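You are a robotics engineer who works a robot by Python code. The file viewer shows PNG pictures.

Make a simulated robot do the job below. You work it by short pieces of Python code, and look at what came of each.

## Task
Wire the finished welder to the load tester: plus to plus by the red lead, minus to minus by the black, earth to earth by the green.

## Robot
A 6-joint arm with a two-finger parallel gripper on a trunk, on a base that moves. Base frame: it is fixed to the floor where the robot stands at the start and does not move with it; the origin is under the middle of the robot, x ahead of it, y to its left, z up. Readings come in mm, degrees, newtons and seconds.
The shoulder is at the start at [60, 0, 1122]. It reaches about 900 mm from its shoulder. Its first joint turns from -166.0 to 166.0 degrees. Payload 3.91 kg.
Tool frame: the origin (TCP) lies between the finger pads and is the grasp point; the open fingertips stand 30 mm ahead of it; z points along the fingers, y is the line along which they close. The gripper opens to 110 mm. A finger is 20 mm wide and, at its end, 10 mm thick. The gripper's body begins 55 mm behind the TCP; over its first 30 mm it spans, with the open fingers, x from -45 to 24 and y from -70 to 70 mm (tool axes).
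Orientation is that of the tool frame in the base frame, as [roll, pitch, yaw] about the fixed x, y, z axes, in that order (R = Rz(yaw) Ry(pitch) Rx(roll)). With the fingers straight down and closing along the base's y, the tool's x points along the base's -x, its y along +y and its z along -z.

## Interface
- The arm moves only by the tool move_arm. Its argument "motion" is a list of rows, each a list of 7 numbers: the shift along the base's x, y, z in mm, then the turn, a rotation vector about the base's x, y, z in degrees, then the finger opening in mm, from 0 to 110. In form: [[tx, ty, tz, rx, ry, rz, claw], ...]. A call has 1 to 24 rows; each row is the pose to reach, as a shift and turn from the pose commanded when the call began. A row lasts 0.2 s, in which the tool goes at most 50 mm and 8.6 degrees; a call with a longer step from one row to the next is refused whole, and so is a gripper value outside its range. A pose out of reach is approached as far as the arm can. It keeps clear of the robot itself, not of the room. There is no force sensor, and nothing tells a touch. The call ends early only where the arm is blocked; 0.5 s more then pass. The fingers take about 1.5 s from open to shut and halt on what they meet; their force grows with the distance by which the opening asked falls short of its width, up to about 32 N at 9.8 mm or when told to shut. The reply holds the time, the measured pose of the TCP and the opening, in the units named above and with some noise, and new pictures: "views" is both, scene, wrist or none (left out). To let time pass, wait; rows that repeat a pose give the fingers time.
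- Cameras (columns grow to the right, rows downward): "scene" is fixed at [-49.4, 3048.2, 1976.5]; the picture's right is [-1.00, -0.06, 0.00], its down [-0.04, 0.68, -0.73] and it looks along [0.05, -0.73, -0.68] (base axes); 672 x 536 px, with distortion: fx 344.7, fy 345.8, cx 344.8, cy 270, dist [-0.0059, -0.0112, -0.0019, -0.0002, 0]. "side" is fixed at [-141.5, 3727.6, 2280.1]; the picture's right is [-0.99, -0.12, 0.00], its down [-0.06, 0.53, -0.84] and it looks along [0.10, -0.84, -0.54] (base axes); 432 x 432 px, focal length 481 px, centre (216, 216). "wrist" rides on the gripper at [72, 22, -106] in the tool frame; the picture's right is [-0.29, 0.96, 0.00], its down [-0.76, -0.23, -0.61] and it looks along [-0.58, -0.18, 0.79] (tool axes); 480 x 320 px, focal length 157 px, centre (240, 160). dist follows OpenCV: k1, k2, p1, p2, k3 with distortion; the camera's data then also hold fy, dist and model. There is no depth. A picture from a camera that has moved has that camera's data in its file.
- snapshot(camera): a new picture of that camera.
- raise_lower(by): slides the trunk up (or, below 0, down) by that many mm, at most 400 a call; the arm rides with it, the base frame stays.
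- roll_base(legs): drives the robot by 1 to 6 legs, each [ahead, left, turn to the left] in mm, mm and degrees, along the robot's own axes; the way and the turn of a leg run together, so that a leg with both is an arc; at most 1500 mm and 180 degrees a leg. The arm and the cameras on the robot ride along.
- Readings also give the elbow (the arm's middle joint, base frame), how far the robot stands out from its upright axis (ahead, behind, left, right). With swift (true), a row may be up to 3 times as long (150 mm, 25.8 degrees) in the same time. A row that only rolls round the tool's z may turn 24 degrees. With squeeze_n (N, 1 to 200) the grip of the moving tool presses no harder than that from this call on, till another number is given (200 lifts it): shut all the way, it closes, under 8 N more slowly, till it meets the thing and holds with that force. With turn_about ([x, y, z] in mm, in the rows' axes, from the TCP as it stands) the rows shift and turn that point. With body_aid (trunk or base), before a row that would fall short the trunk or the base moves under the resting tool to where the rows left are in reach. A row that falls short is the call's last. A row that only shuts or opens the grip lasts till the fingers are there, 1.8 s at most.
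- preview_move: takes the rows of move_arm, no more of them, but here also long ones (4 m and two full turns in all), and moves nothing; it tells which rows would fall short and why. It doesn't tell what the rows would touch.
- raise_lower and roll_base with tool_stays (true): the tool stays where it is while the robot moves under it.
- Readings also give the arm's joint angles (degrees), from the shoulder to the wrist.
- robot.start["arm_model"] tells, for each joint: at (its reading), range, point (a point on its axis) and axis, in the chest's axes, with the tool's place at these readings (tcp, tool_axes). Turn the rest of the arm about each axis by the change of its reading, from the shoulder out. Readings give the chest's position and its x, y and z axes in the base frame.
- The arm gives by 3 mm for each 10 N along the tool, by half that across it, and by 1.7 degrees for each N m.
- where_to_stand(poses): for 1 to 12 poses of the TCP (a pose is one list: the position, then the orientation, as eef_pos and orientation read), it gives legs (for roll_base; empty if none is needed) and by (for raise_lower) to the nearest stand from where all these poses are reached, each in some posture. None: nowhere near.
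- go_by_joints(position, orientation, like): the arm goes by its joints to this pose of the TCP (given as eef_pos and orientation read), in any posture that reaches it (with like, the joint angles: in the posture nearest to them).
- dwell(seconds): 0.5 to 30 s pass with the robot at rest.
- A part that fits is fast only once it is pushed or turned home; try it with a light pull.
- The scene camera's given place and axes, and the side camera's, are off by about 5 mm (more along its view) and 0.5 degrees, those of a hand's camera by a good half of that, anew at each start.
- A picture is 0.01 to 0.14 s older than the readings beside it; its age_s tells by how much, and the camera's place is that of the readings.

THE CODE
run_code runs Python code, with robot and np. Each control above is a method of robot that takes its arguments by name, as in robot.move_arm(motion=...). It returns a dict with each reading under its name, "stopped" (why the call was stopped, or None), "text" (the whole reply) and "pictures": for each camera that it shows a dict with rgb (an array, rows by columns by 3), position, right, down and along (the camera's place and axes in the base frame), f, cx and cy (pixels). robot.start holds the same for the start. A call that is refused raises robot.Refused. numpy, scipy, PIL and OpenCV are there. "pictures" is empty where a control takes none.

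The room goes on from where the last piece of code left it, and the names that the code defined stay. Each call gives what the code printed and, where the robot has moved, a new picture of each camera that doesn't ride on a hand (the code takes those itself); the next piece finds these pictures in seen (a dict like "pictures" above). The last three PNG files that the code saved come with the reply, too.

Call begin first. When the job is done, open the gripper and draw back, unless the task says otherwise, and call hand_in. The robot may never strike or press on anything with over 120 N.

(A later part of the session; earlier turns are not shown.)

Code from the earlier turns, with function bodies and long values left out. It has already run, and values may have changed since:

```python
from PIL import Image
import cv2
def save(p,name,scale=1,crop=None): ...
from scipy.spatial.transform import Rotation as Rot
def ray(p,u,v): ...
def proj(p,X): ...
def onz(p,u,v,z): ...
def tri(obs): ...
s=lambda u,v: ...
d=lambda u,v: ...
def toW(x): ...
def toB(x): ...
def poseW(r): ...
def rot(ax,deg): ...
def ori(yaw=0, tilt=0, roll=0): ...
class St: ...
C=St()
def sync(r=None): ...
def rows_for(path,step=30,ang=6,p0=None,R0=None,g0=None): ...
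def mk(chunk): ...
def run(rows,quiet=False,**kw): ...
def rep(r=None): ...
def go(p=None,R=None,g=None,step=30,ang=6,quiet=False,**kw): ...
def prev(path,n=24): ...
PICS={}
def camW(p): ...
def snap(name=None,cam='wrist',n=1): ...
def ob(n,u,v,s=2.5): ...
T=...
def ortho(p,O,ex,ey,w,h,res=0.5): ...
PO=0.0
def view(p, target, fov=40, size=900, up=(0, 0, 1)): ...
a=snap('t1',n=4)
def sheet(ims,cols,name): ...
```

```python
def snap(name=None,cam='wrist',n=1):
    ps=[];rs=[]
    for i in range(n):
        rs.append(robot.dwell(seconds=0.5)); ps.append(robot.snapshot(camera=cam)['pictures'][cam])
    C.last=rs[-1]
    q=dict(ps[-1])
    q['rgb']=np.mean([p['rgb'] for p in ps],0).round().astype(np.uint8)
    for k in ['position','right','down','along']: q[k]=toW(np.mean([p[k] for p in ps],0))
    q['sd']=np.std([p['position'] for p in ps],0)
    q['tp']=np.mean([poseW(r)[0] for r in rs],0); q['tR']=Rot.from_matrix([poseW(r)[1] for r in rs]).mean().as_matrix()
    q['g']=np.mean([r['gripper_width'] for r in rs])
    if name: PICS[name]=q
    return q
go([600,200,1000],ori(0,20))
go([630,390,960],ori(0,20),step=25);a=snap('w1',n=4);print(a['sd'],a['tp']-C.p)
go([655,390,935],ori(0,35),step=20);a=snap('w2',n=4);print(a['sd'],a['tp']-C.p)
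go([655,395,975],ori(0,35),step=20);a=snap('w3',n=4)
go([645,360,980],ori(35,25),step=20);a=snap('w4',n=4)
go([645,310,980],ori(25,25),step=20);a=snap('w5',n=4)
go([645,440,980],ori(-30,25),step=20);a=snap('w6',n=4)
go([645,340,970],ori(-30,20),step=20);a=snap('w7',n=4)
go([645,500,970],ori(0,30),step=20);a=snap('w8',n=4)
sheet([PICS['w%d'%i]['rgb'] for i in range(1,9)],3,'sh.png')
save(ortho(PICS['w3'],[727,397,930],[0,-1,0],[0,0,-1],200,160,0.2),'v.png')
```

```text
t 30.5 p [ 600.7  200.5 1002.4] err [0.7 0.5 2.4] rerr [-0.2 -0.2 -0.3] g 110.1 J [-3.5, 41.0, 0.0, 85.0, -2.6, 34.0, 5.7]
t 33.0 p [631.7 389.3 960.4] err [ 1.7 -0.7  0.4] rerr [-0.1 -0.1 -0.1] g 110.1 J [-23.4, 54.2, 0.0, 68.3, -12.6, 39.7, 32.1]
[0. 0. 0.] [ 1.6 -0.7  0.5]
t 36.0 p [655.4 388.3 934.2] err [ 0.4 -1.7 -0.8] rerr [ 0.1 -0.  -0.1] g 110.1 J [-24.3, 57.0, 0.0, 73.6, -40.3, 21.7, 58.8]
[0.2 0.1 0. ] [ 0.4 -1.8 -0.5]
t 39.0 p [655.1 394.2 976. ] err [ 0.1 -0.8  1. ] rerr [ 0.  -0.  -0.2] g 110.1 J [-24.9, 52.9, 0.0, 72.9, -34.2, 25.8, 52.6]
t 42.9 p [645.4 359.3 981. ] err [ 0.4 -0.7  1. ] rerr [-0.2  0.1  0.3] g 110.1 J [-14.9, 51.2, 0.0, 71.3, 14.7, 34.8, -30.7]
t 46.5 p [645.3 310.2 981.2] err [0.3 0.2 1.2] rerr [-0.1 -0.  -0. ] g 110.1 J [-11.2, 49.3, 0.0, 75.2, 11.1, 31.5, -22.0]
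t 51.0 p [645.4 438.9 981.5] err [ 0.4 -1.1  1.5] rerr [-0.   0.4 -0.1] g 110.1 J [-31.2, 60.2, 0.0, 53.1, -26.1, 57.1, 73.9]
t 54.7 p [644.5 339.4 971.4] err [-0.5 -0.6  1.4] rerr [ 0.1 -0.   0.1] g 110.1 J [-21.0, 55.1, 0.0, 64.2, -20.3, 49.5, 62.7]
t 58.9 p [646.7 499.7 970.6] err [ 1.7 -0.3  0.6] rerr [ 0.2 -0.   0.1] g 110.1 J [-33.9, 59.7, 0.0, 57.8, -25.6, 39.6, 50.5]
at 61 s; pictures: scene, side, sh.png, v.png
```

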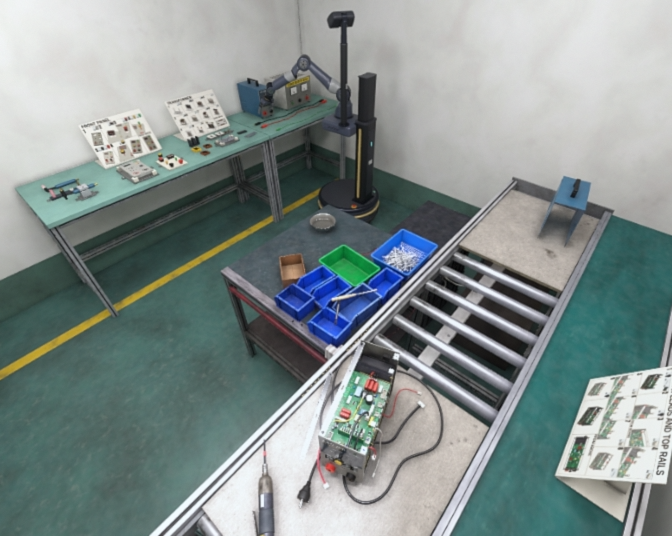

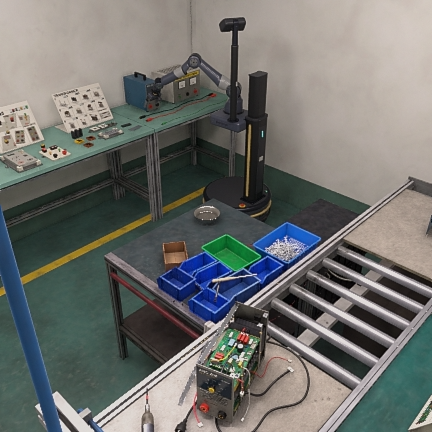

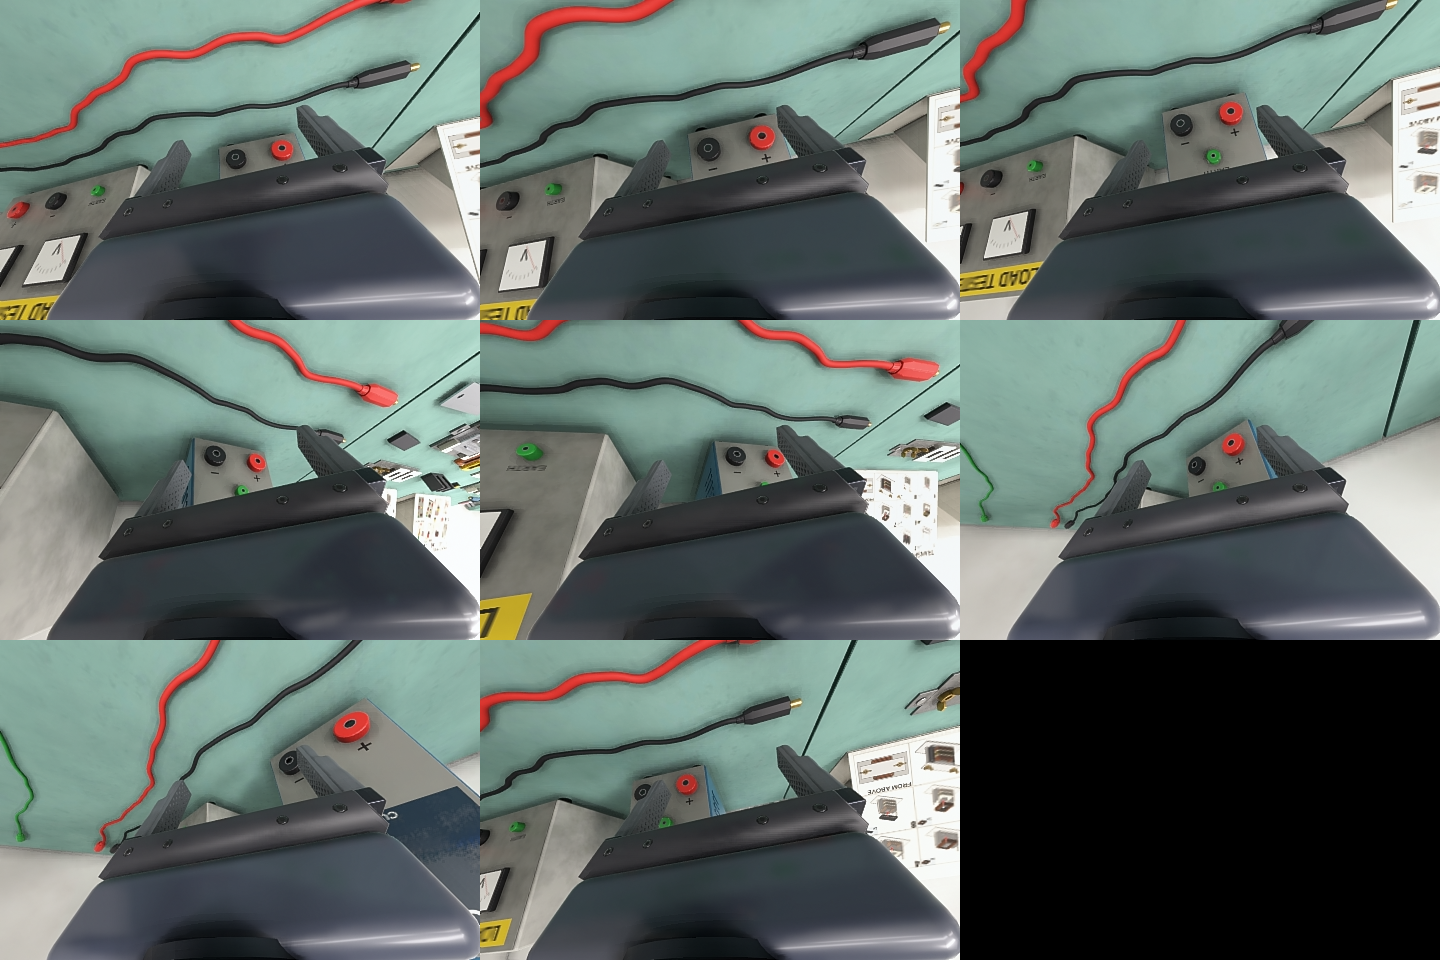

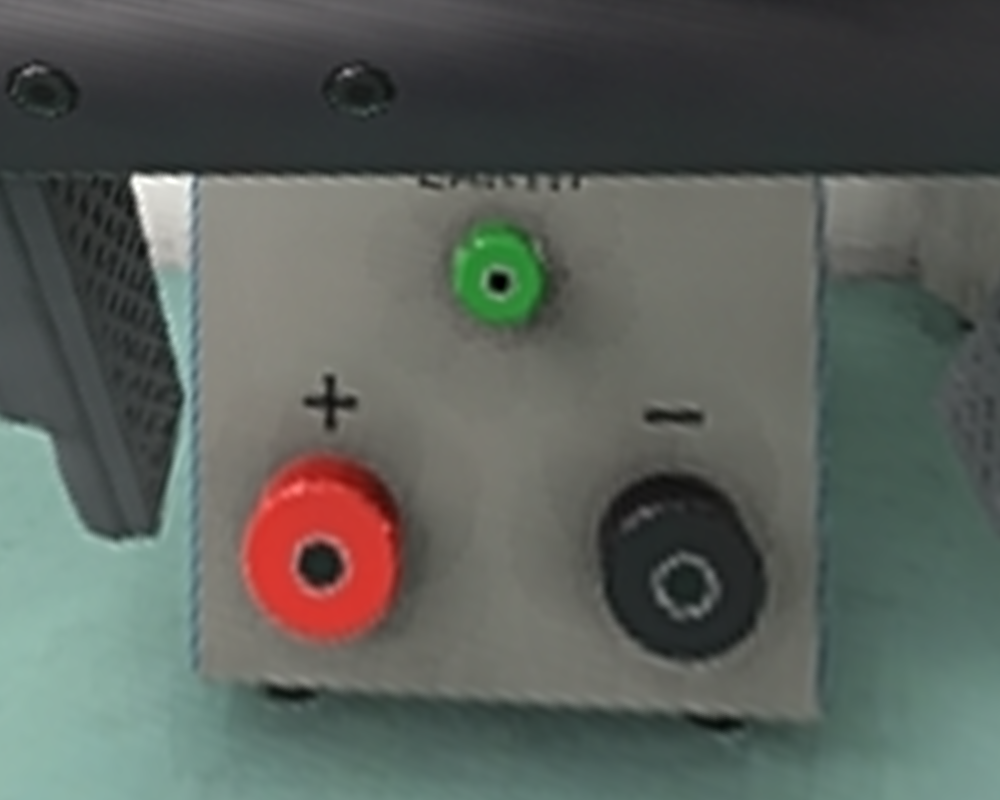

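```python
np.set_printoptions(precision=2,suppress=True,linewidth=150)
SK={'tred':np.array([707,-97,902.]),'tblk':np.array([709,3,902.]),'tgrn':np.array([711,103,902.]),
    'wred':np.array([731,432,897.]),'wblk':np.array([722,360,897.]),'wgrn':np.array([727,397,953.])}
YAW={'t':-1,'w':-7}
def patch(n,k,w=44,res=0.3,cam=None):
    y=np.radians(YAW[k[0]]);ex=np.array([np.sin(y),-np.cos(y),0])
    return ortho(cam or PICS[n],SK[k],ex,[0,0,-1],w,w,res),ex
ims=[]
for pre in 'tw':
  for k in [pre+'red',pre+'blk',pre+'grn']:
    for i in range(1,9):
        m,_=patch(pre+str(i),k);m=m.copy();c=m.shape[0]//2
        cv2.drawMarker(m,(c,c),(255,255,0),cv2.MARKER_CROSS,8,1);cv2.putText(m,k+str(i),(2,12),0,0.45,(255,255,255))
        ims.append(m)
sheet(ims,8,'sh.png')
```

```text
at 61 s; pictures: sh.png
```

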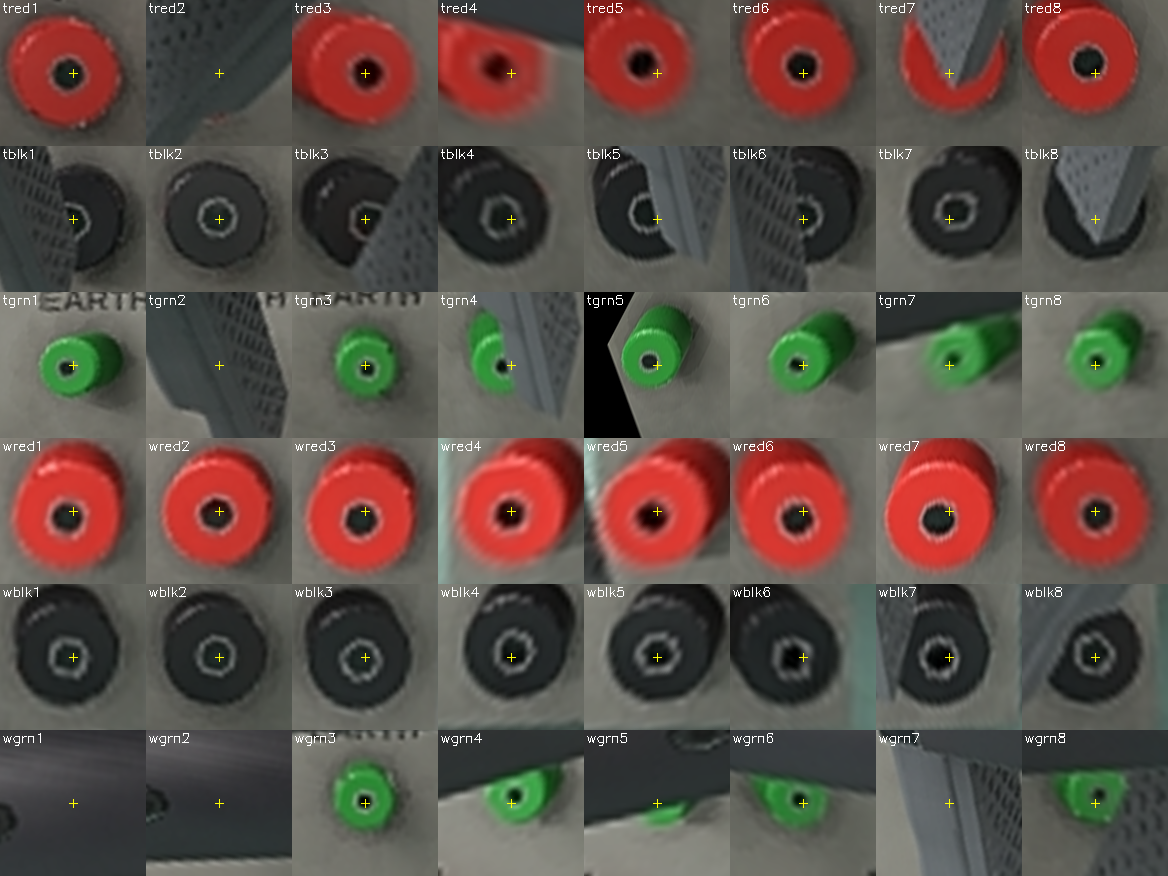

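```python
from scipy.optimize import least_squares
def ringfind(n,k,cam=None,maxoff=8):
    res=0.1
    cam=cam or PICS[n]
    m,ex=patch(n,k,30,res,cam)
    g=m.astype(np.float32)@np.array([.3,.59,.11],np.float32)
    r0=5.3 if 'grn' not in k else 3.2
    N=int((r0+1.2)/res);yy,xx=np.mgrid[-N:N+1,-N:N+1]*res;rr=np.hypot(xx,yy)
    t=np.exp(-((rr-r0)/0.9)**2)-(1.0 if 'blk' not in k else 0.2)*(1/(1+np.exp((rr-r0+1.2)/0.4)))
    mask=(rr<=r0+1.2)
    t=(t-t[mask].mean())*mask
    cc=cv2.filter2D(g,-1,t.astype(np.float32))
    h=cc.shape[0]//2;M=int(maxoff/res)
    sub=cc[h-M:h+M,h-M:h+M];iy,ix=np.unravel_index(sub.argmax(),sub.shape)
    dx=(ix-M+.5)*res;dy=(iy-M+.5)*res
    X=SK[k]+dx*ex+dy*np.array([0,0,-1.])
    return proj(cam,X),(dx,dy)
good={'tred':[1,3,4,5,6,8],'tblk':[2,4,7],'tgrn':[1,3,5,6,7,8],'wred':[1,2,3,4,5,6,7,8],'wblk':[1,2,3,4,5,6,7,8],'wgrn':[3,4,6,8]}
OBS=[]
for k,l in good.items():
    for i in l:
        uv,dd=ringfind(k[0]+str(i),k,maxoff=6);OBS.append((k[0]+str(i),k,uv))
def fix(p,c):
    A=np.array([p['right'],p['down'],p['along']]).T
    U,_,Vt=np.linalg.svd(A);A=U@Vt
    q=dict(p);q['position']=p['position']+A@c[:3];A2=A@Rot.from_rotvec(np.radians(c[3:6])).as_matrix()
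    q['right'],q['down'],q['along']=A2.T
    q['f']=p['f']*(1+c[6]/100);q['cx']=p['cx']+c[7];q['cy']=p['cy']+c[7]
    return q
def BA(OBS,verbose=True):
    ks=sorted({o[1] for o in OBS})
    def f(x):
        c=x[:8];out=[]
        for n,k,uv in OBS:
            i=ks.index(k);out+=list((proj(fix(PICS[n],c),x[8+3*i:11+3*i])-uv)/0.3)
        return np.r_[out,c[:3]/3,c[3:6]/0.4,c[6]/0.2,c[7]/0.4]
    s=least_squares(f,np.r_[np.zeros(8),np.concatenate([SK[k] for k in ks])],loss='soft_l1')
    sd=np.sqrt(np.diag(np.linalg.inv(s.jac.T@s.jac)))
    print('cam',s.x[:8],sd[:8]);res=s.fun[:-8].reshape(-1,2)*0.3;print('rms',res.std())
    for i,k in enumerate(ks):print(k,s.x[8+3*i:11+3*i],sd[8+3*i:11+3*i])
    if verbose:
        for o,e in zip(OBS,res):print(o[0],o[1],e,end='; ')
    return s.x[:8],{k:s.x[8+3*i:11+3*i] for i,k in enumerate(ks)}
CAL,SKn=BA(OBS)
```

```text
cam [ 0.75 -1.32  3.11  0.17 -0.    0.16  0.38 -0.63] [1.05 1.19 1.07 0.26 0.2  0.11 0.46 0.58]
rms 0.3919453540994316
tblk [712.35   4.78 901.02] [0.57 0.57 1.11]
tgrn [712.94 104.56 900.83] [0.71 0.73 1.14]
tred [711.81 -94.74 900.13] [0.8  0.69 1.06]
wblk [724.87 362.63 895.08] [0.54 0.46 1.19]
wgrn [728.47 398.49 952.82] [0.6  0.55 1.14]
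wred [731.28 434.26 895.04] [0.56 0.46 1.14]
t1 tred [-0.06  0.09]; t3 tred [1.58 0.27]; t4 tred [ 0.13 -0.16]; t5 tred [-0.21 -0.59]; t6 tred [ 0.8  -0.06]; t8 tred [-0.81 -0.03]; t2 tblk [-0.03 -0.25]; t4 tblk [0.03 0.52]; t7 tblk [ 0.09 -0.01]; t1 tgrn [0.08 0.22]; t3 tgrn [0.99 0.66]; t5 tgrn [-0.14 -1.21]; t6 tgrn [-0.12  0.21]; t7 tgrn [-0.16 -0.41]; t8 tgrn [-0.43  0.02]; w1 wred [-0.17  0.33]; w2 wred [ 0.39 -0.72]; w3 wred [0.08 0.11]; w4 wred [-0.07 -0.07]; w5 wred [0.04 0.03]; w6 wred [-0.32  0.16]; w7 wred [0.05 0.1 ]; w8 wred [ 0.06 -0.32]; w1 wblk [-0.04  0.38]; w2 wblk [ 0.15 -0.59]; w3 wblk [-0.09  0.21]; w4 wblk [ 0.1  -0.03]; w5 wblk [-0.   -0.07]; w6 wblk [-0.46  0.28]; w7 wblk [0.02 0.1 ]; w8 wblk [ 0.2  -0.48]; w3 wgrn [0.12 0.3 ]; w4 wgrn [-0.04 -0.11]; w6 wgrn [-0.25  0.17]; w8 wgrn [ 0.18 -0.51];
at 61 s; pictures: none, as the robot has not moved
```

```python
CMD={'t1':([650,-60,920],ori(0,45)),'t2':([645,20,920],ori(0,45)),'t3':([640,90,930],ori(0,35)),'t4':([630,60,960],ori(-35,25)),'t5':([630,-40,960],ori(-35,25)),'t6':([630,-70,950],ori(0,20)),'t7':([630,-50,960],ori(35,25)),'t8':([630,50,960],ori(35,25)),
'w1':([630,390,960],ori(0,20)),'w2':([655,390,935],ori(0,35)),'w3':([655,395,975],ori(0,35)),'w4':([645,360,980],ori(35,25)),'w5':([645,310,980],ori(25,25)),'w6':([645,440,980],ori(-30,25)),'w7':([645,340,970],ori(-30,20)),'w8':([645,500,970],ori(0,30))}
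offs=[];rr=[]
for n in CMD:
    p=PICS[n];A=np.array([p['right'],p['down'],p['along']]).T
    offs.append(p['tR'].T@(p['position']-p['tp']));rr.append(p['tR'].T@A)
    print(n,offs[-1],np.degrees(Rot.from_matrix(rr[-1]@rr[0].T).as_rotvec()),p['tp']-CMD[n][0],np.degrees(Rot.from_matrix(p['tR']@CMD[n][1].T).as_rotvec()))
CO=np.mean(offs,0);CR=Rot.from_matrix(rr).mean().as_matrix();print(CO,CR)
def camfrom(p,tp,tR):
    q=dict(p);q['position']=np.array(tp)+tR@CO;q['right'],q['down'],q['along']=(tR@CR).T;return q
for n in CMD:
    PICS[n+'c']=camfrom(PICS[n],*CMD[n]);PICS[n+'m']=camfrom(PICS[n],PICS[n]['tp'],PICS[n]['tR'])
print('commanded');_=BA([(n+'c',k,uv) for n,k,uv in OBS]);print()
print('measured');_=BA([(n+'m',k,uv) for n,k,uv in OBS],False)
```

```text
t1 [  72.59   21.66 -108.09] [ 0.  0. -0.] [ 1.14 -0.3   0.4 ] [-0.  0. -0.]
t2 [  71.     21.38 -105.26] [ 0.02 -0.12 -0.01] [ 0.74 -0.23  1.5 ] [-0.07 -0.    0.03]
t3 [  72.99   21.5  -108.22] [ 0.11 -0.17 -0.08] [ 1.57 -0.91  0.2 ] [ 0.33 -0.    0.03]
t4 [  71.06   23.33 -105.86] [ 0.05 -0.15  0.02] [ 0.21 -0.4   1.9 ] [-0.22  0.16 -0.13]
t5 [  70.46   22.02 -107.12] [-0.05 -0.21  0.05] [ 1.26 -0.66  0.8 ] [-0.22  0.16 -0.03]
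t6 [  71.1    21.28 -107.34] [ 0.08 -0.22 -0.06] [ 0.78 -1.25  1.4 ] [ 0.47  0.1  -0.13]
t7 [  72.56   20.95 -108.93] [ 0.11 -0.1   0.04] [ 1.28 -0.53  0.3 ] [ 0.19 -0.11  0.04]
t8 [  71.67   20.04 -106.4 ] [-0.03 -0.22 -0.03] [-0.4  -0.22  0.7 ] [-0.13  0.03 -0.14]
w1 [  72.87   21.94 -107.27] [-0.09 -0.22  0.05] [ 1.57 -0.67  0.45] [-0.26  0.   -0.09]
w2 [  70.45   22.25 -107.53] [ 0.15 -0.1   0.06] [ 0.41 -1.78 -0.48] [ 0.06 -0.   -0.16]
w3 [  71.32   22.25 -105.34] [ 0.14 -0.05  0.04] [ 0.02 -0.98  0.83] [ 0.06 -0.   -0.16]
w4 [  71.82   21.33 -106.99] [-0.03 -0.11 -0.07] [ 0.62 -0.63  0.9 ] [-0.13  0.03  0.16]
w5 [  71.36   20.76 -106.16] [-0.2  -0.1  -0.09] [0.28 0.16 1.17] [-0.08 -0.04 -0.04]
w6 [  71.46   23.35 -106.44] [ 0.03 -0.05  0.02] [ 0.57 -0.79  1.43] [-0.06  0.26  0.14]
w7 [  71.74   21.73 -106.21] [-0.02 -0.22  0.  ] [-0.38 -0.25  1.4 ] [ 0.08 -0.05  0.13]
w8 [  70.85   22.38 -108.38] [ 0.18  0.04 -0.04] [ 1.69 -0.45  0.4 ] [0.17 0.   0.1 ]
[  71.58   21.76 -106.97] [[-0.29 -0.76 -0.58]
 [ 0.96 -0.23 -0.18]
 [ 0.   -0.61  0.79]]
commanded
cam [ 0.43  0.69  0.75 -0.21  0.61  0.15  0.07 -0.16] [1.04 1.56 0.85 0.21 0.26 0.11 0.21 0.37]
rms 0.47113596600799906
tblk [709.84   6.9  903.58] [0.79 0.63 1.41]
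tgrn [710.5  107.41 903.69] [0.94 0.6  1.32]
tred [710.23 -92.65 903.25] [1.05 0.91 1.43]
wblk [724.35 364.3  897.9 ] [0.56 0.46 1.45]
wgrn [726.64 399.89 956.24] [0.64 0.56 1.46]
wred [729.78 436.08 898.34] [0.58 0.51 1.46]
t1c tred [ 0.52 -0.15]; t3c tred [ 0.74 -0.15]; t4c tred [-0.15 -0.05]; t5c tred [-0.19  0.17]; t6c tred [0.47 0.68]; t8c tred [-1.8  -0.25]; t2c tblk [ 0.75 -0.09]; t4c tblk [-0.32  0.1 ]; t7c tblk [-0.21  0.01]; t1c tgrn [ 1.   -0.17]; t3c tgrn [1.4  0.14]; t5c tgrn [-0.15  0.1 ]; t6c tgrn [0.09 1.67]; t7c tgrn [-0.36 -0.11]; t8c tgrn [-0.07 -0.47]; w1c wred [-0.48  0.06]; w2c wred [-0.61  0.15]; w3c wred [-0.36  0.13]; w4c wred [-0.03 -0.12]; w5c wred [0.2  0.11]; w6c wred [-0.01 -0.4 ]; w7c wred [ 0.17 -0.56]; w8c wred [0.61 0.25]; w1c wblk [-0.22  0.19]; w2c wblk [-0.42 -0.06]; w3c wblk [-0.18 -0.02]; w4c wblk [0.04 0.25]; w5c wblk [0.26 0.18]; w6c wblk [-0.02 -0.22]; w7c wblk [-0.08 -0.26]; w8c wblk [0.88 0.05]; w3c wgrn [-0.46  0.04]; w4c wgrn [ 0.13 -0.09]; w6c wgrn [-0.09 -0.13]; w8c wgrn [0.55 0.28]; 
measured
cam [ 2.8   1.53  1.15  0.08 -0.07 -0.12  0.12 -0.28] [0.88 1.46 0.78 0.22 0.18 0.11 0.23 0.39]
rms 0.30656462830425507
tblk [710.05   5.98 905.  ] [0.55 0.48 1.27]
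tgrn [711.43 105.37 903.96] [0.83 0.55 1.08]
tred [709.8  -92.97 904.3 ] [0.85 0.56 1.28]
wblk [724.47 363.2  898.63] [0.48 0.43 1.36]
wgrn [727.42 399.33 956.83] [0.52 0.47 1.31]
wred [730.63 434.98 898.46] [0.55 0.45 1.29]
at 61 s; pictures: none, as the robot has not moved
```

```python
def snap(name=None,cam='wrist',n=2):
    ps=[];rs=[]
    for i in range(n):
        rs.append(robot.dwell(seconds=0.5)); ps.append(robot.snapshot(camera=cam)['pictures'][cam])
    C.last=rs[-1]
    q=dict(ps[-1])
    q['rgb']=np.mean([p['rgb'] for p in ps],0).round().astype(np.uint8)
    for k in ['position','right','down','along']: q[k]=toW(np.mean([p[k] for p in ps],0))
    q['tp']=np.mean([poseW(r)[0] for r in rs],0); q['tR']=Rot.from_matrix([poseW(r)[1] for r in rs]).mean().as_matrix()
    q['g']=np.mean([r['gripper_width'] for r in rs]);q['cp']=C.p.copy();q['cR']=C.R.copy();q['J']=rs[-1]['joint angles']
    if name: PICS[name]=q
    return q
for n in CMD: PICS[n]['cp']=np.array(CMD[n][0],float);PICS[n]['cR']=CMD[n][1]
BIAS=np.mean([PICS[n]['tp']-PICS[n]['cp'] for n in CMD],0);print(BIAS)
def fused(p,wc=0.25):
    A=np.array([p['right'],p['down'],p['along']]).T
    Rc=Rot.from_matrix(A@CR.T).as_matrix()
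    R=Rot.from_matrix([p['tR'],Rc,p['cR']]).mean(weights=[0.4,0.4,wc*0.8]).as_matrix()
    t=(0.55*p['tp']+0.2*(p['position']-R@CO)+wc*(p['cp']+BIAS))/(0.75+wc)
    q=camfrom(p,t,R);q['fp']=t;q['fR']=R;return q
for n in CMD: PICS[n+'f']=fused(PICS[n])
CAL,SKn=BA([(n+'f',k,uv) for n,k,uv in OBS],False)
go([640,570,930],ori(0,10));snap('p1')
go([640,570,905],ori(0,0),step=15);snap('p2')
go([610,580,905],ori(0,20),step=15);snap('p3')
go([600,585,930],ori(45,10),step=15);snap('p4')
go([620,590,920],ori(90,0),step=15);snap('p5')
go([500,540,920],ori(90,0),step=20);snap('p6')
go([490,510,905],ori(0,0),step=20);snap('p7')
sheet([PICS['p%d'%i]['rgb'] for i in range(1,8)],3,'sh.png')
```

```text
[ 0.71 -0.62  0.83]
cam [ 1.71  0.54  1.64  0.05  0.09  0.    0.18 -0.39] [0.88 1.44 0.89 0.22 0.2  0.1  0.28 0.44]
rms 0.2814305584913484
tblk [710.63   5.69 903.79] [0.57 0.5  1.27]
tgrn [711.77 105.38 903.23] [0.83 0.62 1.11]
tred [710.39 -93.42 903.23] [0.85 0.64 1.24]
wblk [724.69 363.15 897.7 ] [0.49 0.41 1.32]
wgrn [727.57 399.1  955.86] [0.53 0.48 1.3 ]
wred [730.68 434.86 897.76] [0.51 0.43 1.28]
t 62.7 p [640.25 568.52 930.7 ] err [ 0.25 -1.48  0.7 ] rerr [-0.1  -0.    0.08] g 110.1 J [-36.0, 77.8, 0.0, 23.4, -6.3, 70.7, 37.7]
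t 64.6 p [639.94 568.07 908.5 ] err [-0.06 -1.93  3.5 ] rerr [ 0.1 -1.2  0.1] g 110.1 J [-34.5, 88.9, 0.0, 3.7, -0.7, 86.4, 34.5]
t 66.7 p [610.62 579.17 908.2 ] err [ 0.62 -0.83  3.2 ] rerr [ 0.09 -0.8   0.03] g 110.1 J [-40.3, 70.7, 0.0, 44.3, -17.2, 50.0, 49.7]
t 69.8 p [599.95 583.55 932.5 ] err [-0.05 -1.45  2.5 ] rerr [ 0.84 -0.29  0.17] g 110.1 J [-36.6, 70.1, 0.0, 39.1, 2.2, 60.0, -9.3]
t 73.3 p [620.29 587.74 923.7 ] err [ 0.29 -2.26  3.7 ] rerr [1.1 0.1 0. ] g 110.1 J [-36.3, 85.8, 0.0, 7.5, 1.0, 86.1, -53.7]
t 76.0 p [500.46 537.2  922.2 ] err [ 0.46 -2.8   2.2 ] rerr [ 1.1  0.1 -0.1] g 110.1 J [-39.3, 59.7, 0.0, 62.2, 1.1, 57.4, -51.1]
t 80.4 p [489.78 507.43 908.7 ] err [-0.22 -2.57  3.7 ] rerr [-0.  -1.  -0.2] g 110.1 J [-38.2, 57.9, 0.0, 69.3, -0.7, 51.9, 38.8]
at 81 s; pictures: scene, side, sh.png
```

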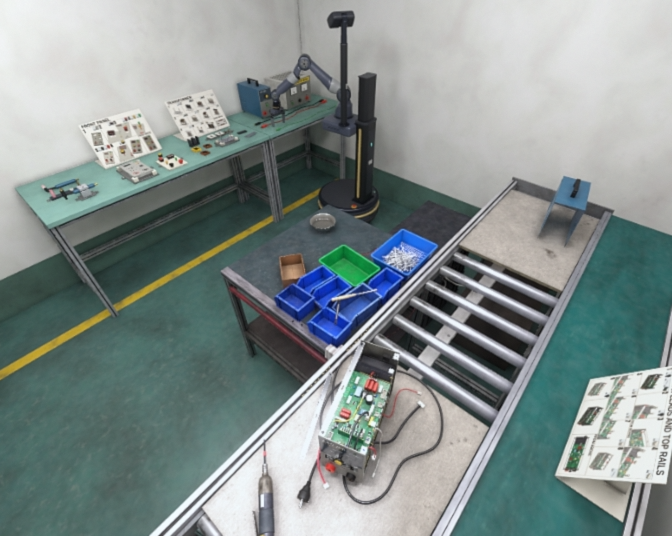

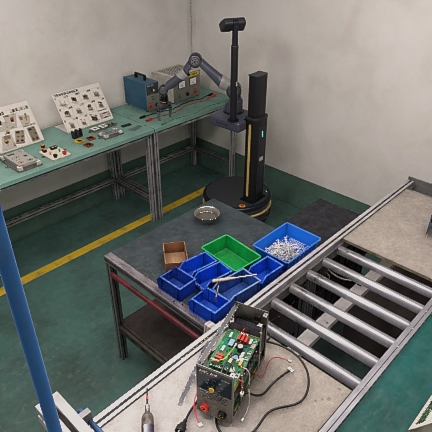

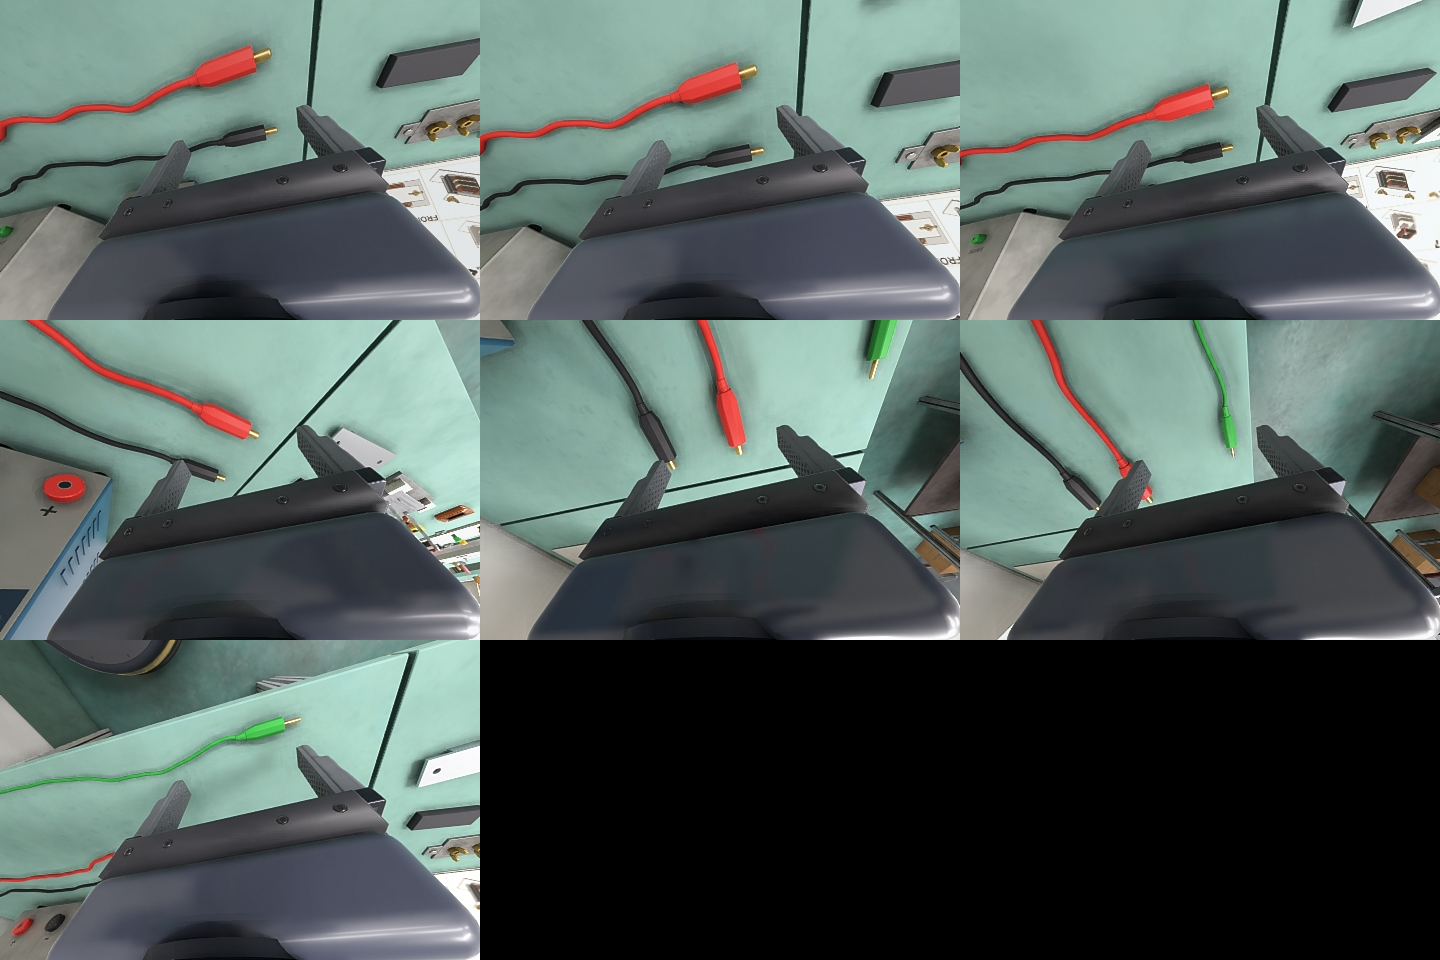

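```python
def cam(n,wc=0.0): return fix(fused(PICS[n],wc),CAL)
def top(n,cx,cy,z,w=120,h=60,res=0.2,grid=10,wc=0.0):
    # picture right = -v, picture up = +u (as the robot sees it)
    m=ortho(cam(n,wc),[cx,cy,z],[0,-1,0],[-1,0,0],w,h,res).copy()
    for v in np.arange(np.ceil((cy-w/2)/grid)*grid,cy+w/2,grid):
        x=int((cy+w/2-v)/res);cv2.line(m,(x,0),(x,6),(255,255,0),1)
        if v%(2*grid)==0: cv2.putText(m,str(int(v)),(x-12,18),0,0.38,(255,255,0))
        for u in np.arange(np.ceil((cx-h/2)/grid)*grid,cx+h/2,grid):
            y=int((cx+h/2-u)/res);cv2.circle(m,(x,y),1,(255,255,0),-1)
    for u in np.arange(np.ceil((cx-h/2)/grid)*grid,cx+h/2,grid):
        y=int((cx+h/2-u)/res)
        if u%(2*grid)==0: cv2.putText(m,str(int(u)),(2,y+4),0,0.38,(255,255,0))
    cv2.putText(m,n,(m.shape[1]-40,m.shape[0]-6),0,0.5,(255,255,255))
    return m
sheet([top(n,597,570,862) for n in ['p1','p2','p3','p4','p5']]+[top(n,680,570,862) for n in ['p1','p5','w8']]+[top(n,450,540,858) for n in ['p6','p7']],2,'sh.png')
```

```text
at 81 s; pictures: sh.png
```

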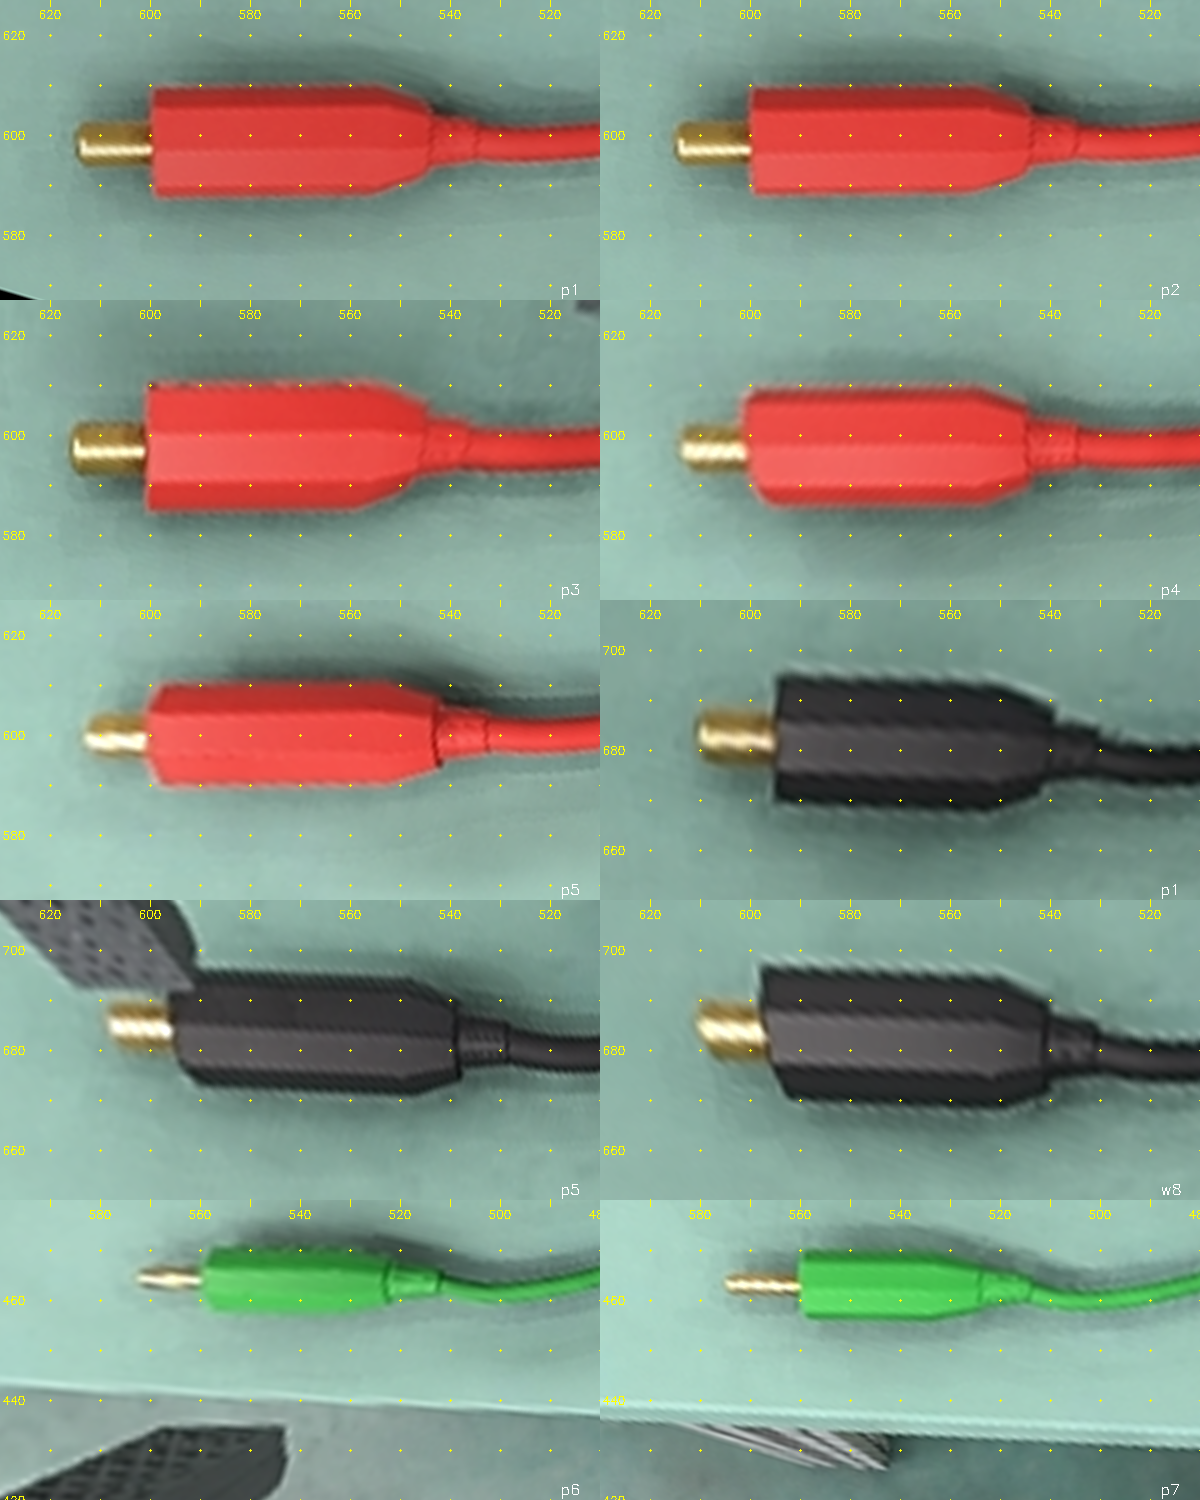

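```python
go([450,400,1080],ori(0,10))
r=robot.roll_base(legs=[[65,30,0]]);print(r['text'])
r=robot.raise_lower(by=-200,tool_stays=True);print(r['text'])
sync();print(C.p,np.degrees(Rot.from_matrix(C.R@ori(0,10).T).as_rotvec()))
go([520,250,1050],ori(0,10))
```

```text
t 83.6 p [ 449.41  397.58 1082.9 ] err [-0.59 -2.42  2.9 ] rerr [-0.1  -0.8   0.18] g 110.1 J [-32.7, 25.8, 0.0, 91.0, -7.2, 54.4, 36.3]
time: 84.9
eef_pos: [666.8, 68.2, 1082.8]
orientation: [179.9, 10.9, 146.2]
gripper_width: 110.1
joint angles: [-32.6, 25.6, 0.0, 91.1, -7.2, 54.0, 36.3]
elbow: [345.7, 93.8, 1464.5]
trunk travel left (down, up): [-562.0, 28.0]
robot x, y, heading: [163.7, 131.3, -33.8]
stands out: [484.0, 296.0, 297.0, 296.0]
chest position: [166.0, 132.5, 1121.3]
chest axes: [[0.8299, -0.5579, -0.0006], [0.5579, 0.8299, -0.001], [0.0011, 0.0005, 1.0]]
time: 88.3
eef_pos: [665.2, 67.7, 1085.9]
orientation: [179.9, 10.9, 146.2]
gripper_width: 110.1
joint angles: [-32.6, 17.3, 0.0, 66.7, -5.8, 86.7, 32.4]
elbow: [295.0, 95.4, 1281.1]
trunk travel left (down, up): [-362.0, 228.0]
robot x, y, heading: [163.8, 131.3, -33.8]
stands out: [484.0, 296.0, 296.0, 296.0]
chest position: [166.1, 132.0, 922.9]
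chest axes: [[0.8299, -0.5579, -0.0004], [0.5579, 0.8299, -0.0009], [0.0008, 0.0005, 1.0]]
[ 514.25  428.41 1084.2 ] [ 0.1  -0.9   0.22]
t 90.7 p [ 519.57  250.1  1050.1 ] err [-0.43  0.1   0.1 ] rerr [-0.2  -0.2  -0.24] g 110.1 J [-7.5, 9.1, 0.0, 82.2, -1.4, 78.7, 7.9]
at 91 s; pictures: scene, side
```

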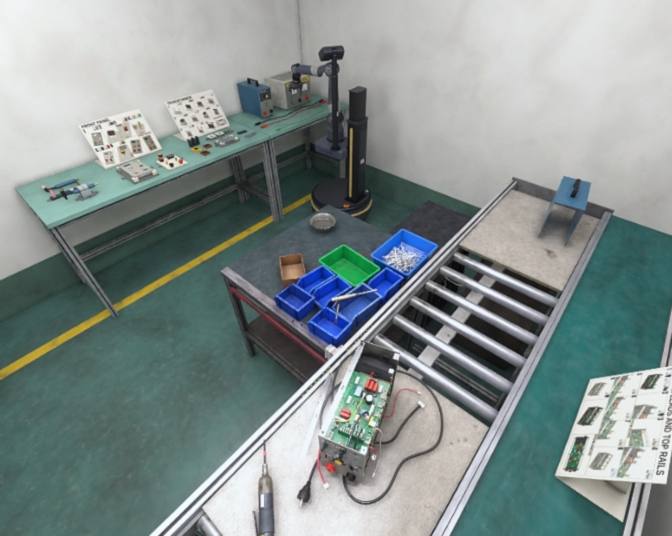

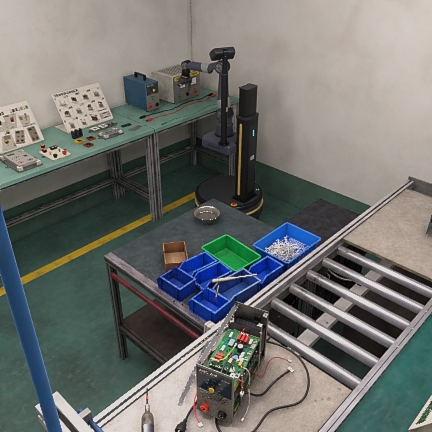

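```python
go([600,-150,1000],ori(0,10))
go([640,-215,920],ori(0,5),step=20);snap('q1')
go([610,-215,910],ori(0,20),step=20);snap('q2')
go([620,-240,920],ori(-90,0),step=20);snap('q3')
go([470,-240,920],ori(-90,0),step=20);snap('q4')
go([490,-215,910],ori(0,0),step=20);snap('q5')
sheet([PICS['q%d'%i]['rgb'] for i in range(1,6)],3,'sh0.png')
sheet([top(n,610,-220,860) for n in ['q1','q2','q3']]+[top(n,675,-220,860) for n in ['q1','q2','q3']]+[top(n,450,-230,856.5) for n in ['q4','q5']],2,'sh.png')
```

```text
t 94.6 p [ 599.31 -148.69  999.7 ] err [-0.69  1.31 -0.3 ] rerr [ 0.  -0.  -0.1] g 110.1 J [38.7, 42.8, 0.0, 43.9, 6.3, 85.4, -38.5]
t 96.3 p [ 639.96 -213.43  918.3 ] err [-0.04  1.57 -1.7 ] rerr [ 0.   0.1 -0.2] g 110.1 J [39.9, 62.9, 0.0, 20.9, 3.2, 92.3, -39.4]
t 98.3 p [ 609.06 -213.04  908.6 ] err [-0.94  1.96 -1.4 ] rerr [ 0.09  0.1  -0.17] g 110.1 J [45.1, 50.1, 0.0, 48.3, 15.0, 67.9, -48.9]
t 102.8 p [ 620.33 -240.3   919.  ] err [ 0.33 -0.3  -1.  ] rerr [-0.2  0.4  0.1] g 110.1 J [41.6, 68.6, 0.0, 9.5, -0.3, 101.9, 48.3]
t 105.9 p [ 470.81 -241.64  918.7 ] err [ 0.81 -1.64 -1.3 ] rerr [-0.3  0.1  0.2] g 110.1 J [51.9, 44.3, 0.0, 54.4, -0.3, 81.1, 38.0]
t 110.3 p [ 489.03 -215.36  908.9 ] err [-0.97 -0.36 -1.1 ] rerr [ 0.  -0.1  0.2] g 110.1 J [48.8, 43.6, 0.0, 57.4, 0.1, 78.9, -48.9]
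at 111 s; pictures: scene, side, sh0.png, sh.png
```

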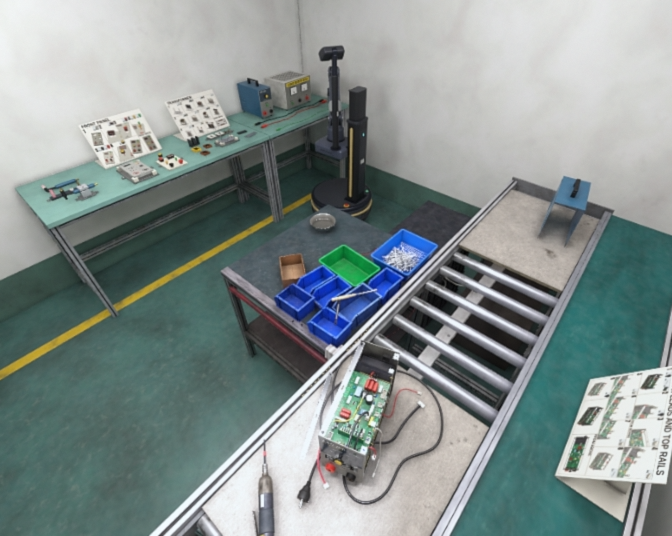

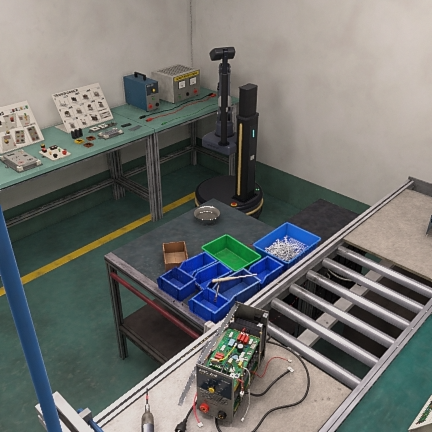

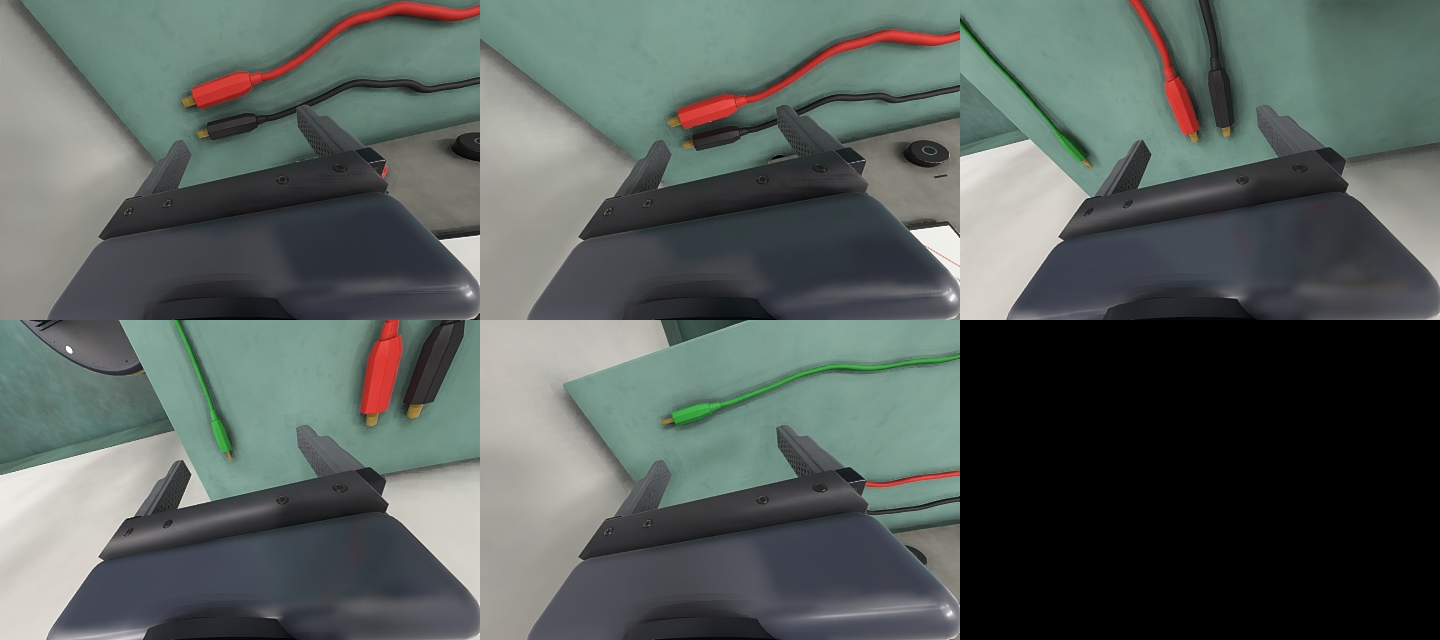

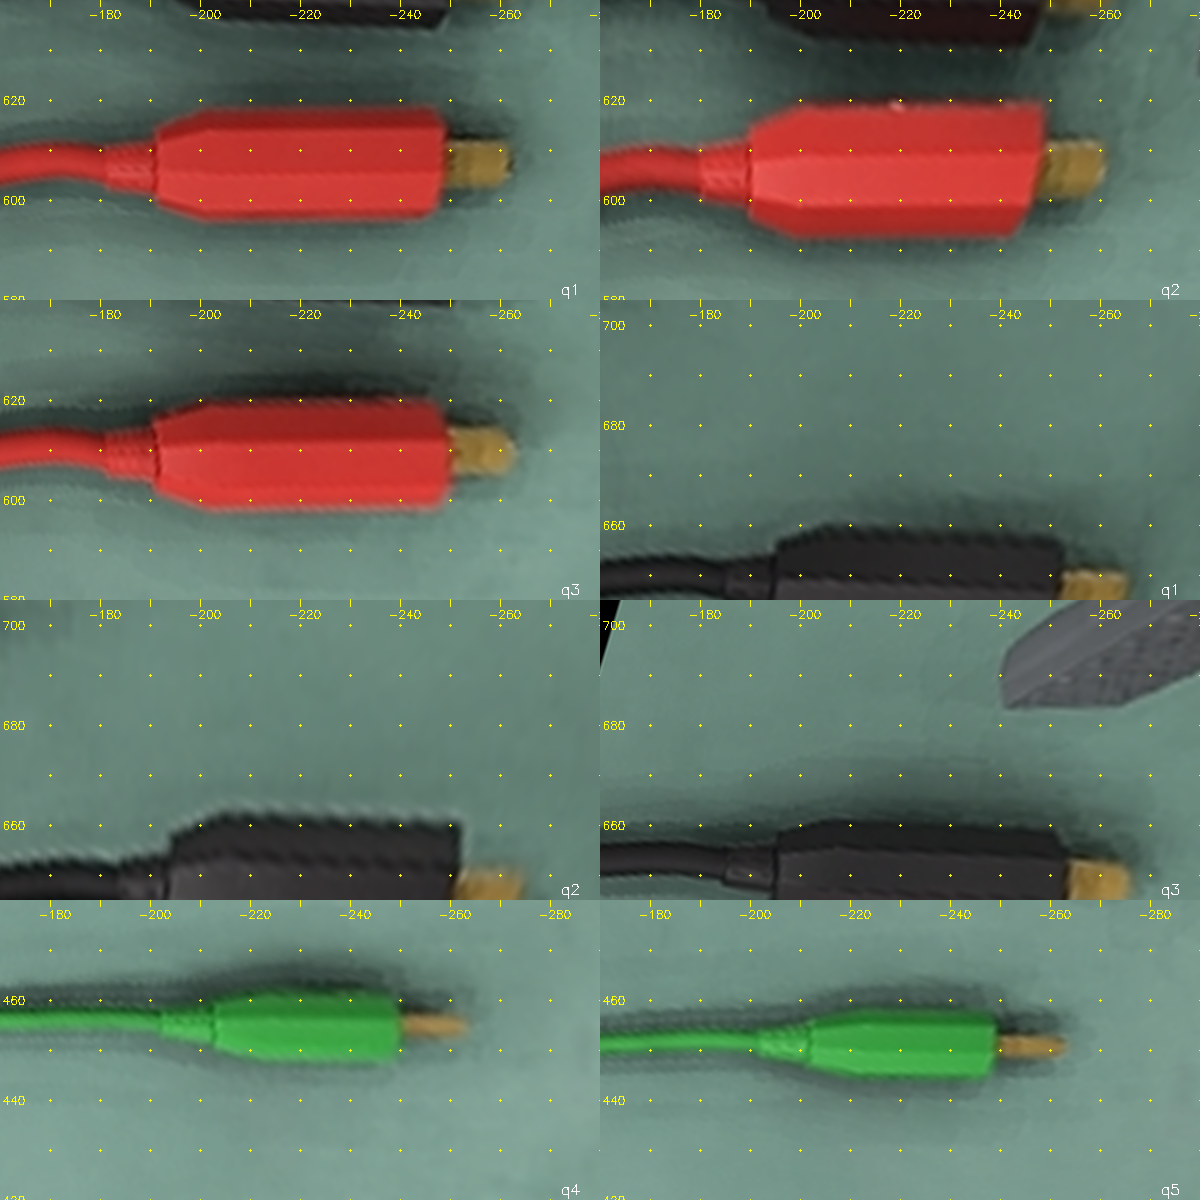

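```python
from scipy.spatial import ConvexHull
from scipy.ndimage import map_coordinates,gaussian_filter
DIM={'big':np.array([10.,45,55,6.5]),'small':np.array([6.5,26,35,4.2])}  # half flats, taper start, length, rear half flats
def plugverts(pose,dim):
    # pose: front-face centre xyz, yaw, pitch(up+), roll
    a,l1,l2,b=dim;ang=np.radians(22.5+45*np.arange(8));k=1/np.cos(np.radians(22.5))
    V=np.concatenate([np.stack([np.full(8,-s),r*k*np.cos(ang),r*k*np.sin(ang)],1) for s,r in [(0,a),(l1,a),(l2,b)]])
    R=plugR(pose);return pose[:3]+V@R.T
def plugR(pose): return rot('z',pose[3])@rot('y',-pose[4])@rot('x',pose[5] if len(pose)>5 else 0)
def feat(rgb,col):
    f=rgb.astype(np.float32);r,g,b=f[...,0],f[...,1],f[...,2]
    if col=='r': return r-g
    if col=='g': return (g-0.5*(r+b))*1.5
    return -(.3*r+.59*g+.11*b)
def edges(p,pose,dim,col,rng=3,mask=None,thr=8):
    F=feat(p['rgb'],col);uv=proj(p,plugverts(pose,dim));h=ConvexHull(uv).vertices;out=[]
    for i,j in zip(h,np.roll(h,-1)):
        if i>=16 and j>=16: continue
        d=uv[j]-uv[i];L=np.linalg.norm(d)
        if L<2.5: continue
        nrm=np.array([d[1],-d[0]])/L
        for t in np.linspace(0.15,0.85,max(1,int(L/3))) if L>6 else [0.5]:
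            c=uv[i]+t*d;ss=np.arange(-rng,rng+.01,.1)
            P=c+ss[:,None]*nrm
            if P.min()<1 or P[:,0].max()>478 or P[:,1].max()>318: continue
            if mask is not None and mask[P[:,1].round().astype(int),P[:,0].round().astype(int)].any(): continue
            pr=np.mean([map_coordinates(F,[(P+o*d/L)[:,1],(P+o*d/L)[:,0]],order=1) for o in (-1,0,1)],0)
            gr=-np.gradient(gaussian_filter(pr,5,mode='nearest'),.1);m=gr.argmax()
            if gr[m]<thr or m<3 or m>len(ss)-4: continue
            out.append((i,j,c+ss[m]*nrm))
    return out
def edgeres(p,pose,dim,E):
    uv=proj(p,plugverts(pose,dim));I=np.array([e[0] for e in E]);J=np.array([e[1] for e in E]);P=np.array([e[2] for e in E])
    d=uv[J]-uv[I];d/=np.linalg.norm(d,axis=1)[:,None]
    return (P-uv[I])[:,0]*d[:,1]-(P-uv[I])[:,1]*d[:,0]
def drawplug(p,pose,dim,sc=8,half=(55,45),E=None,center=None,extra=None):
    uv=proj(p,plugverts(pose,dim));c=uv.mean(0) if center is None else np.array(center,float)
    M=np.array([[sc,0,-sc*(c[0]-half[0])],[0,sc,-sc*(c[1]-half[1])]],float)
    m=cv2.warpAffine(p['rgb'],M,(int(2*half[0]*sc),int(2*half[1]*sc)),flags=cv2.INTER_CUBIC)
    T=lambda x:(np.array(x)@M[:,:2].T+M[:,2]).round().astype(np.int32)
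    cv2.polylines(m,[T(uv[ConvexHull(uv).vertices])],True,(255,255,0),1)
    rp=4.5 if dim[0]>8 else 2.0;a=np.linspace(0,2*np.pi,16,endpoint=False)
    ring=pose[:3]+np.stack([np.full(16,15.),rp*np.cos(a),rp*np.sin(a)],1)@plugR(pose).T
    cv2.polylines(m,[T(proj(p,ring))],True,(0,255,255),1)
    for e in E or []: cv2.circle(m,tuple(map(int,T(e[2]))),2,(0,0,255),-1)
    for X in extra or []: cv2.polylines(m,[T(proj(p,X))],True,(255,0,255),1)
    return m
PL={'rL':np.array([598.7,599.5,860,90,0]),'kL':np.array([683.5,595,860,86.5,0]),'gL':np.array([463.5,560,856.5,90,0]),
    'rR':np.array([608.5,-247,860,-89,0]),'kR':np.array([647,-251,860,-93,0]),'gR':np.array([453,-248,856.5,-91,0])}
PV={'rL':['p1','p2','p3','p4','p5','w4','w5'],'kL':['p1','p2','p3','w8','w1','w2'],'gL':['p6','p7'],'rR':['q1','q2','q3','q4','t6'],'kR':['q1','q3','q4','t6','t1'],'gR':['q3','q4','q5']}
dimof=lambda k:DIM['small' if k[0]=='g' else 'big']
ims=[]
for k in PV:
    for n in PV[k]:
        p=cam(n);E=edges(p,PL[k],dimof(k),k[0],4);m=drawplug(p,PL[k],dimof(k),3,(45,35),E);cv2.putText(m,k+n,(2,12),0,0.45,(255,255,255));ims.append(m)
sheet(ims,6,'sh.png')
```

```text
at 111 s; pictures: sh.png
```

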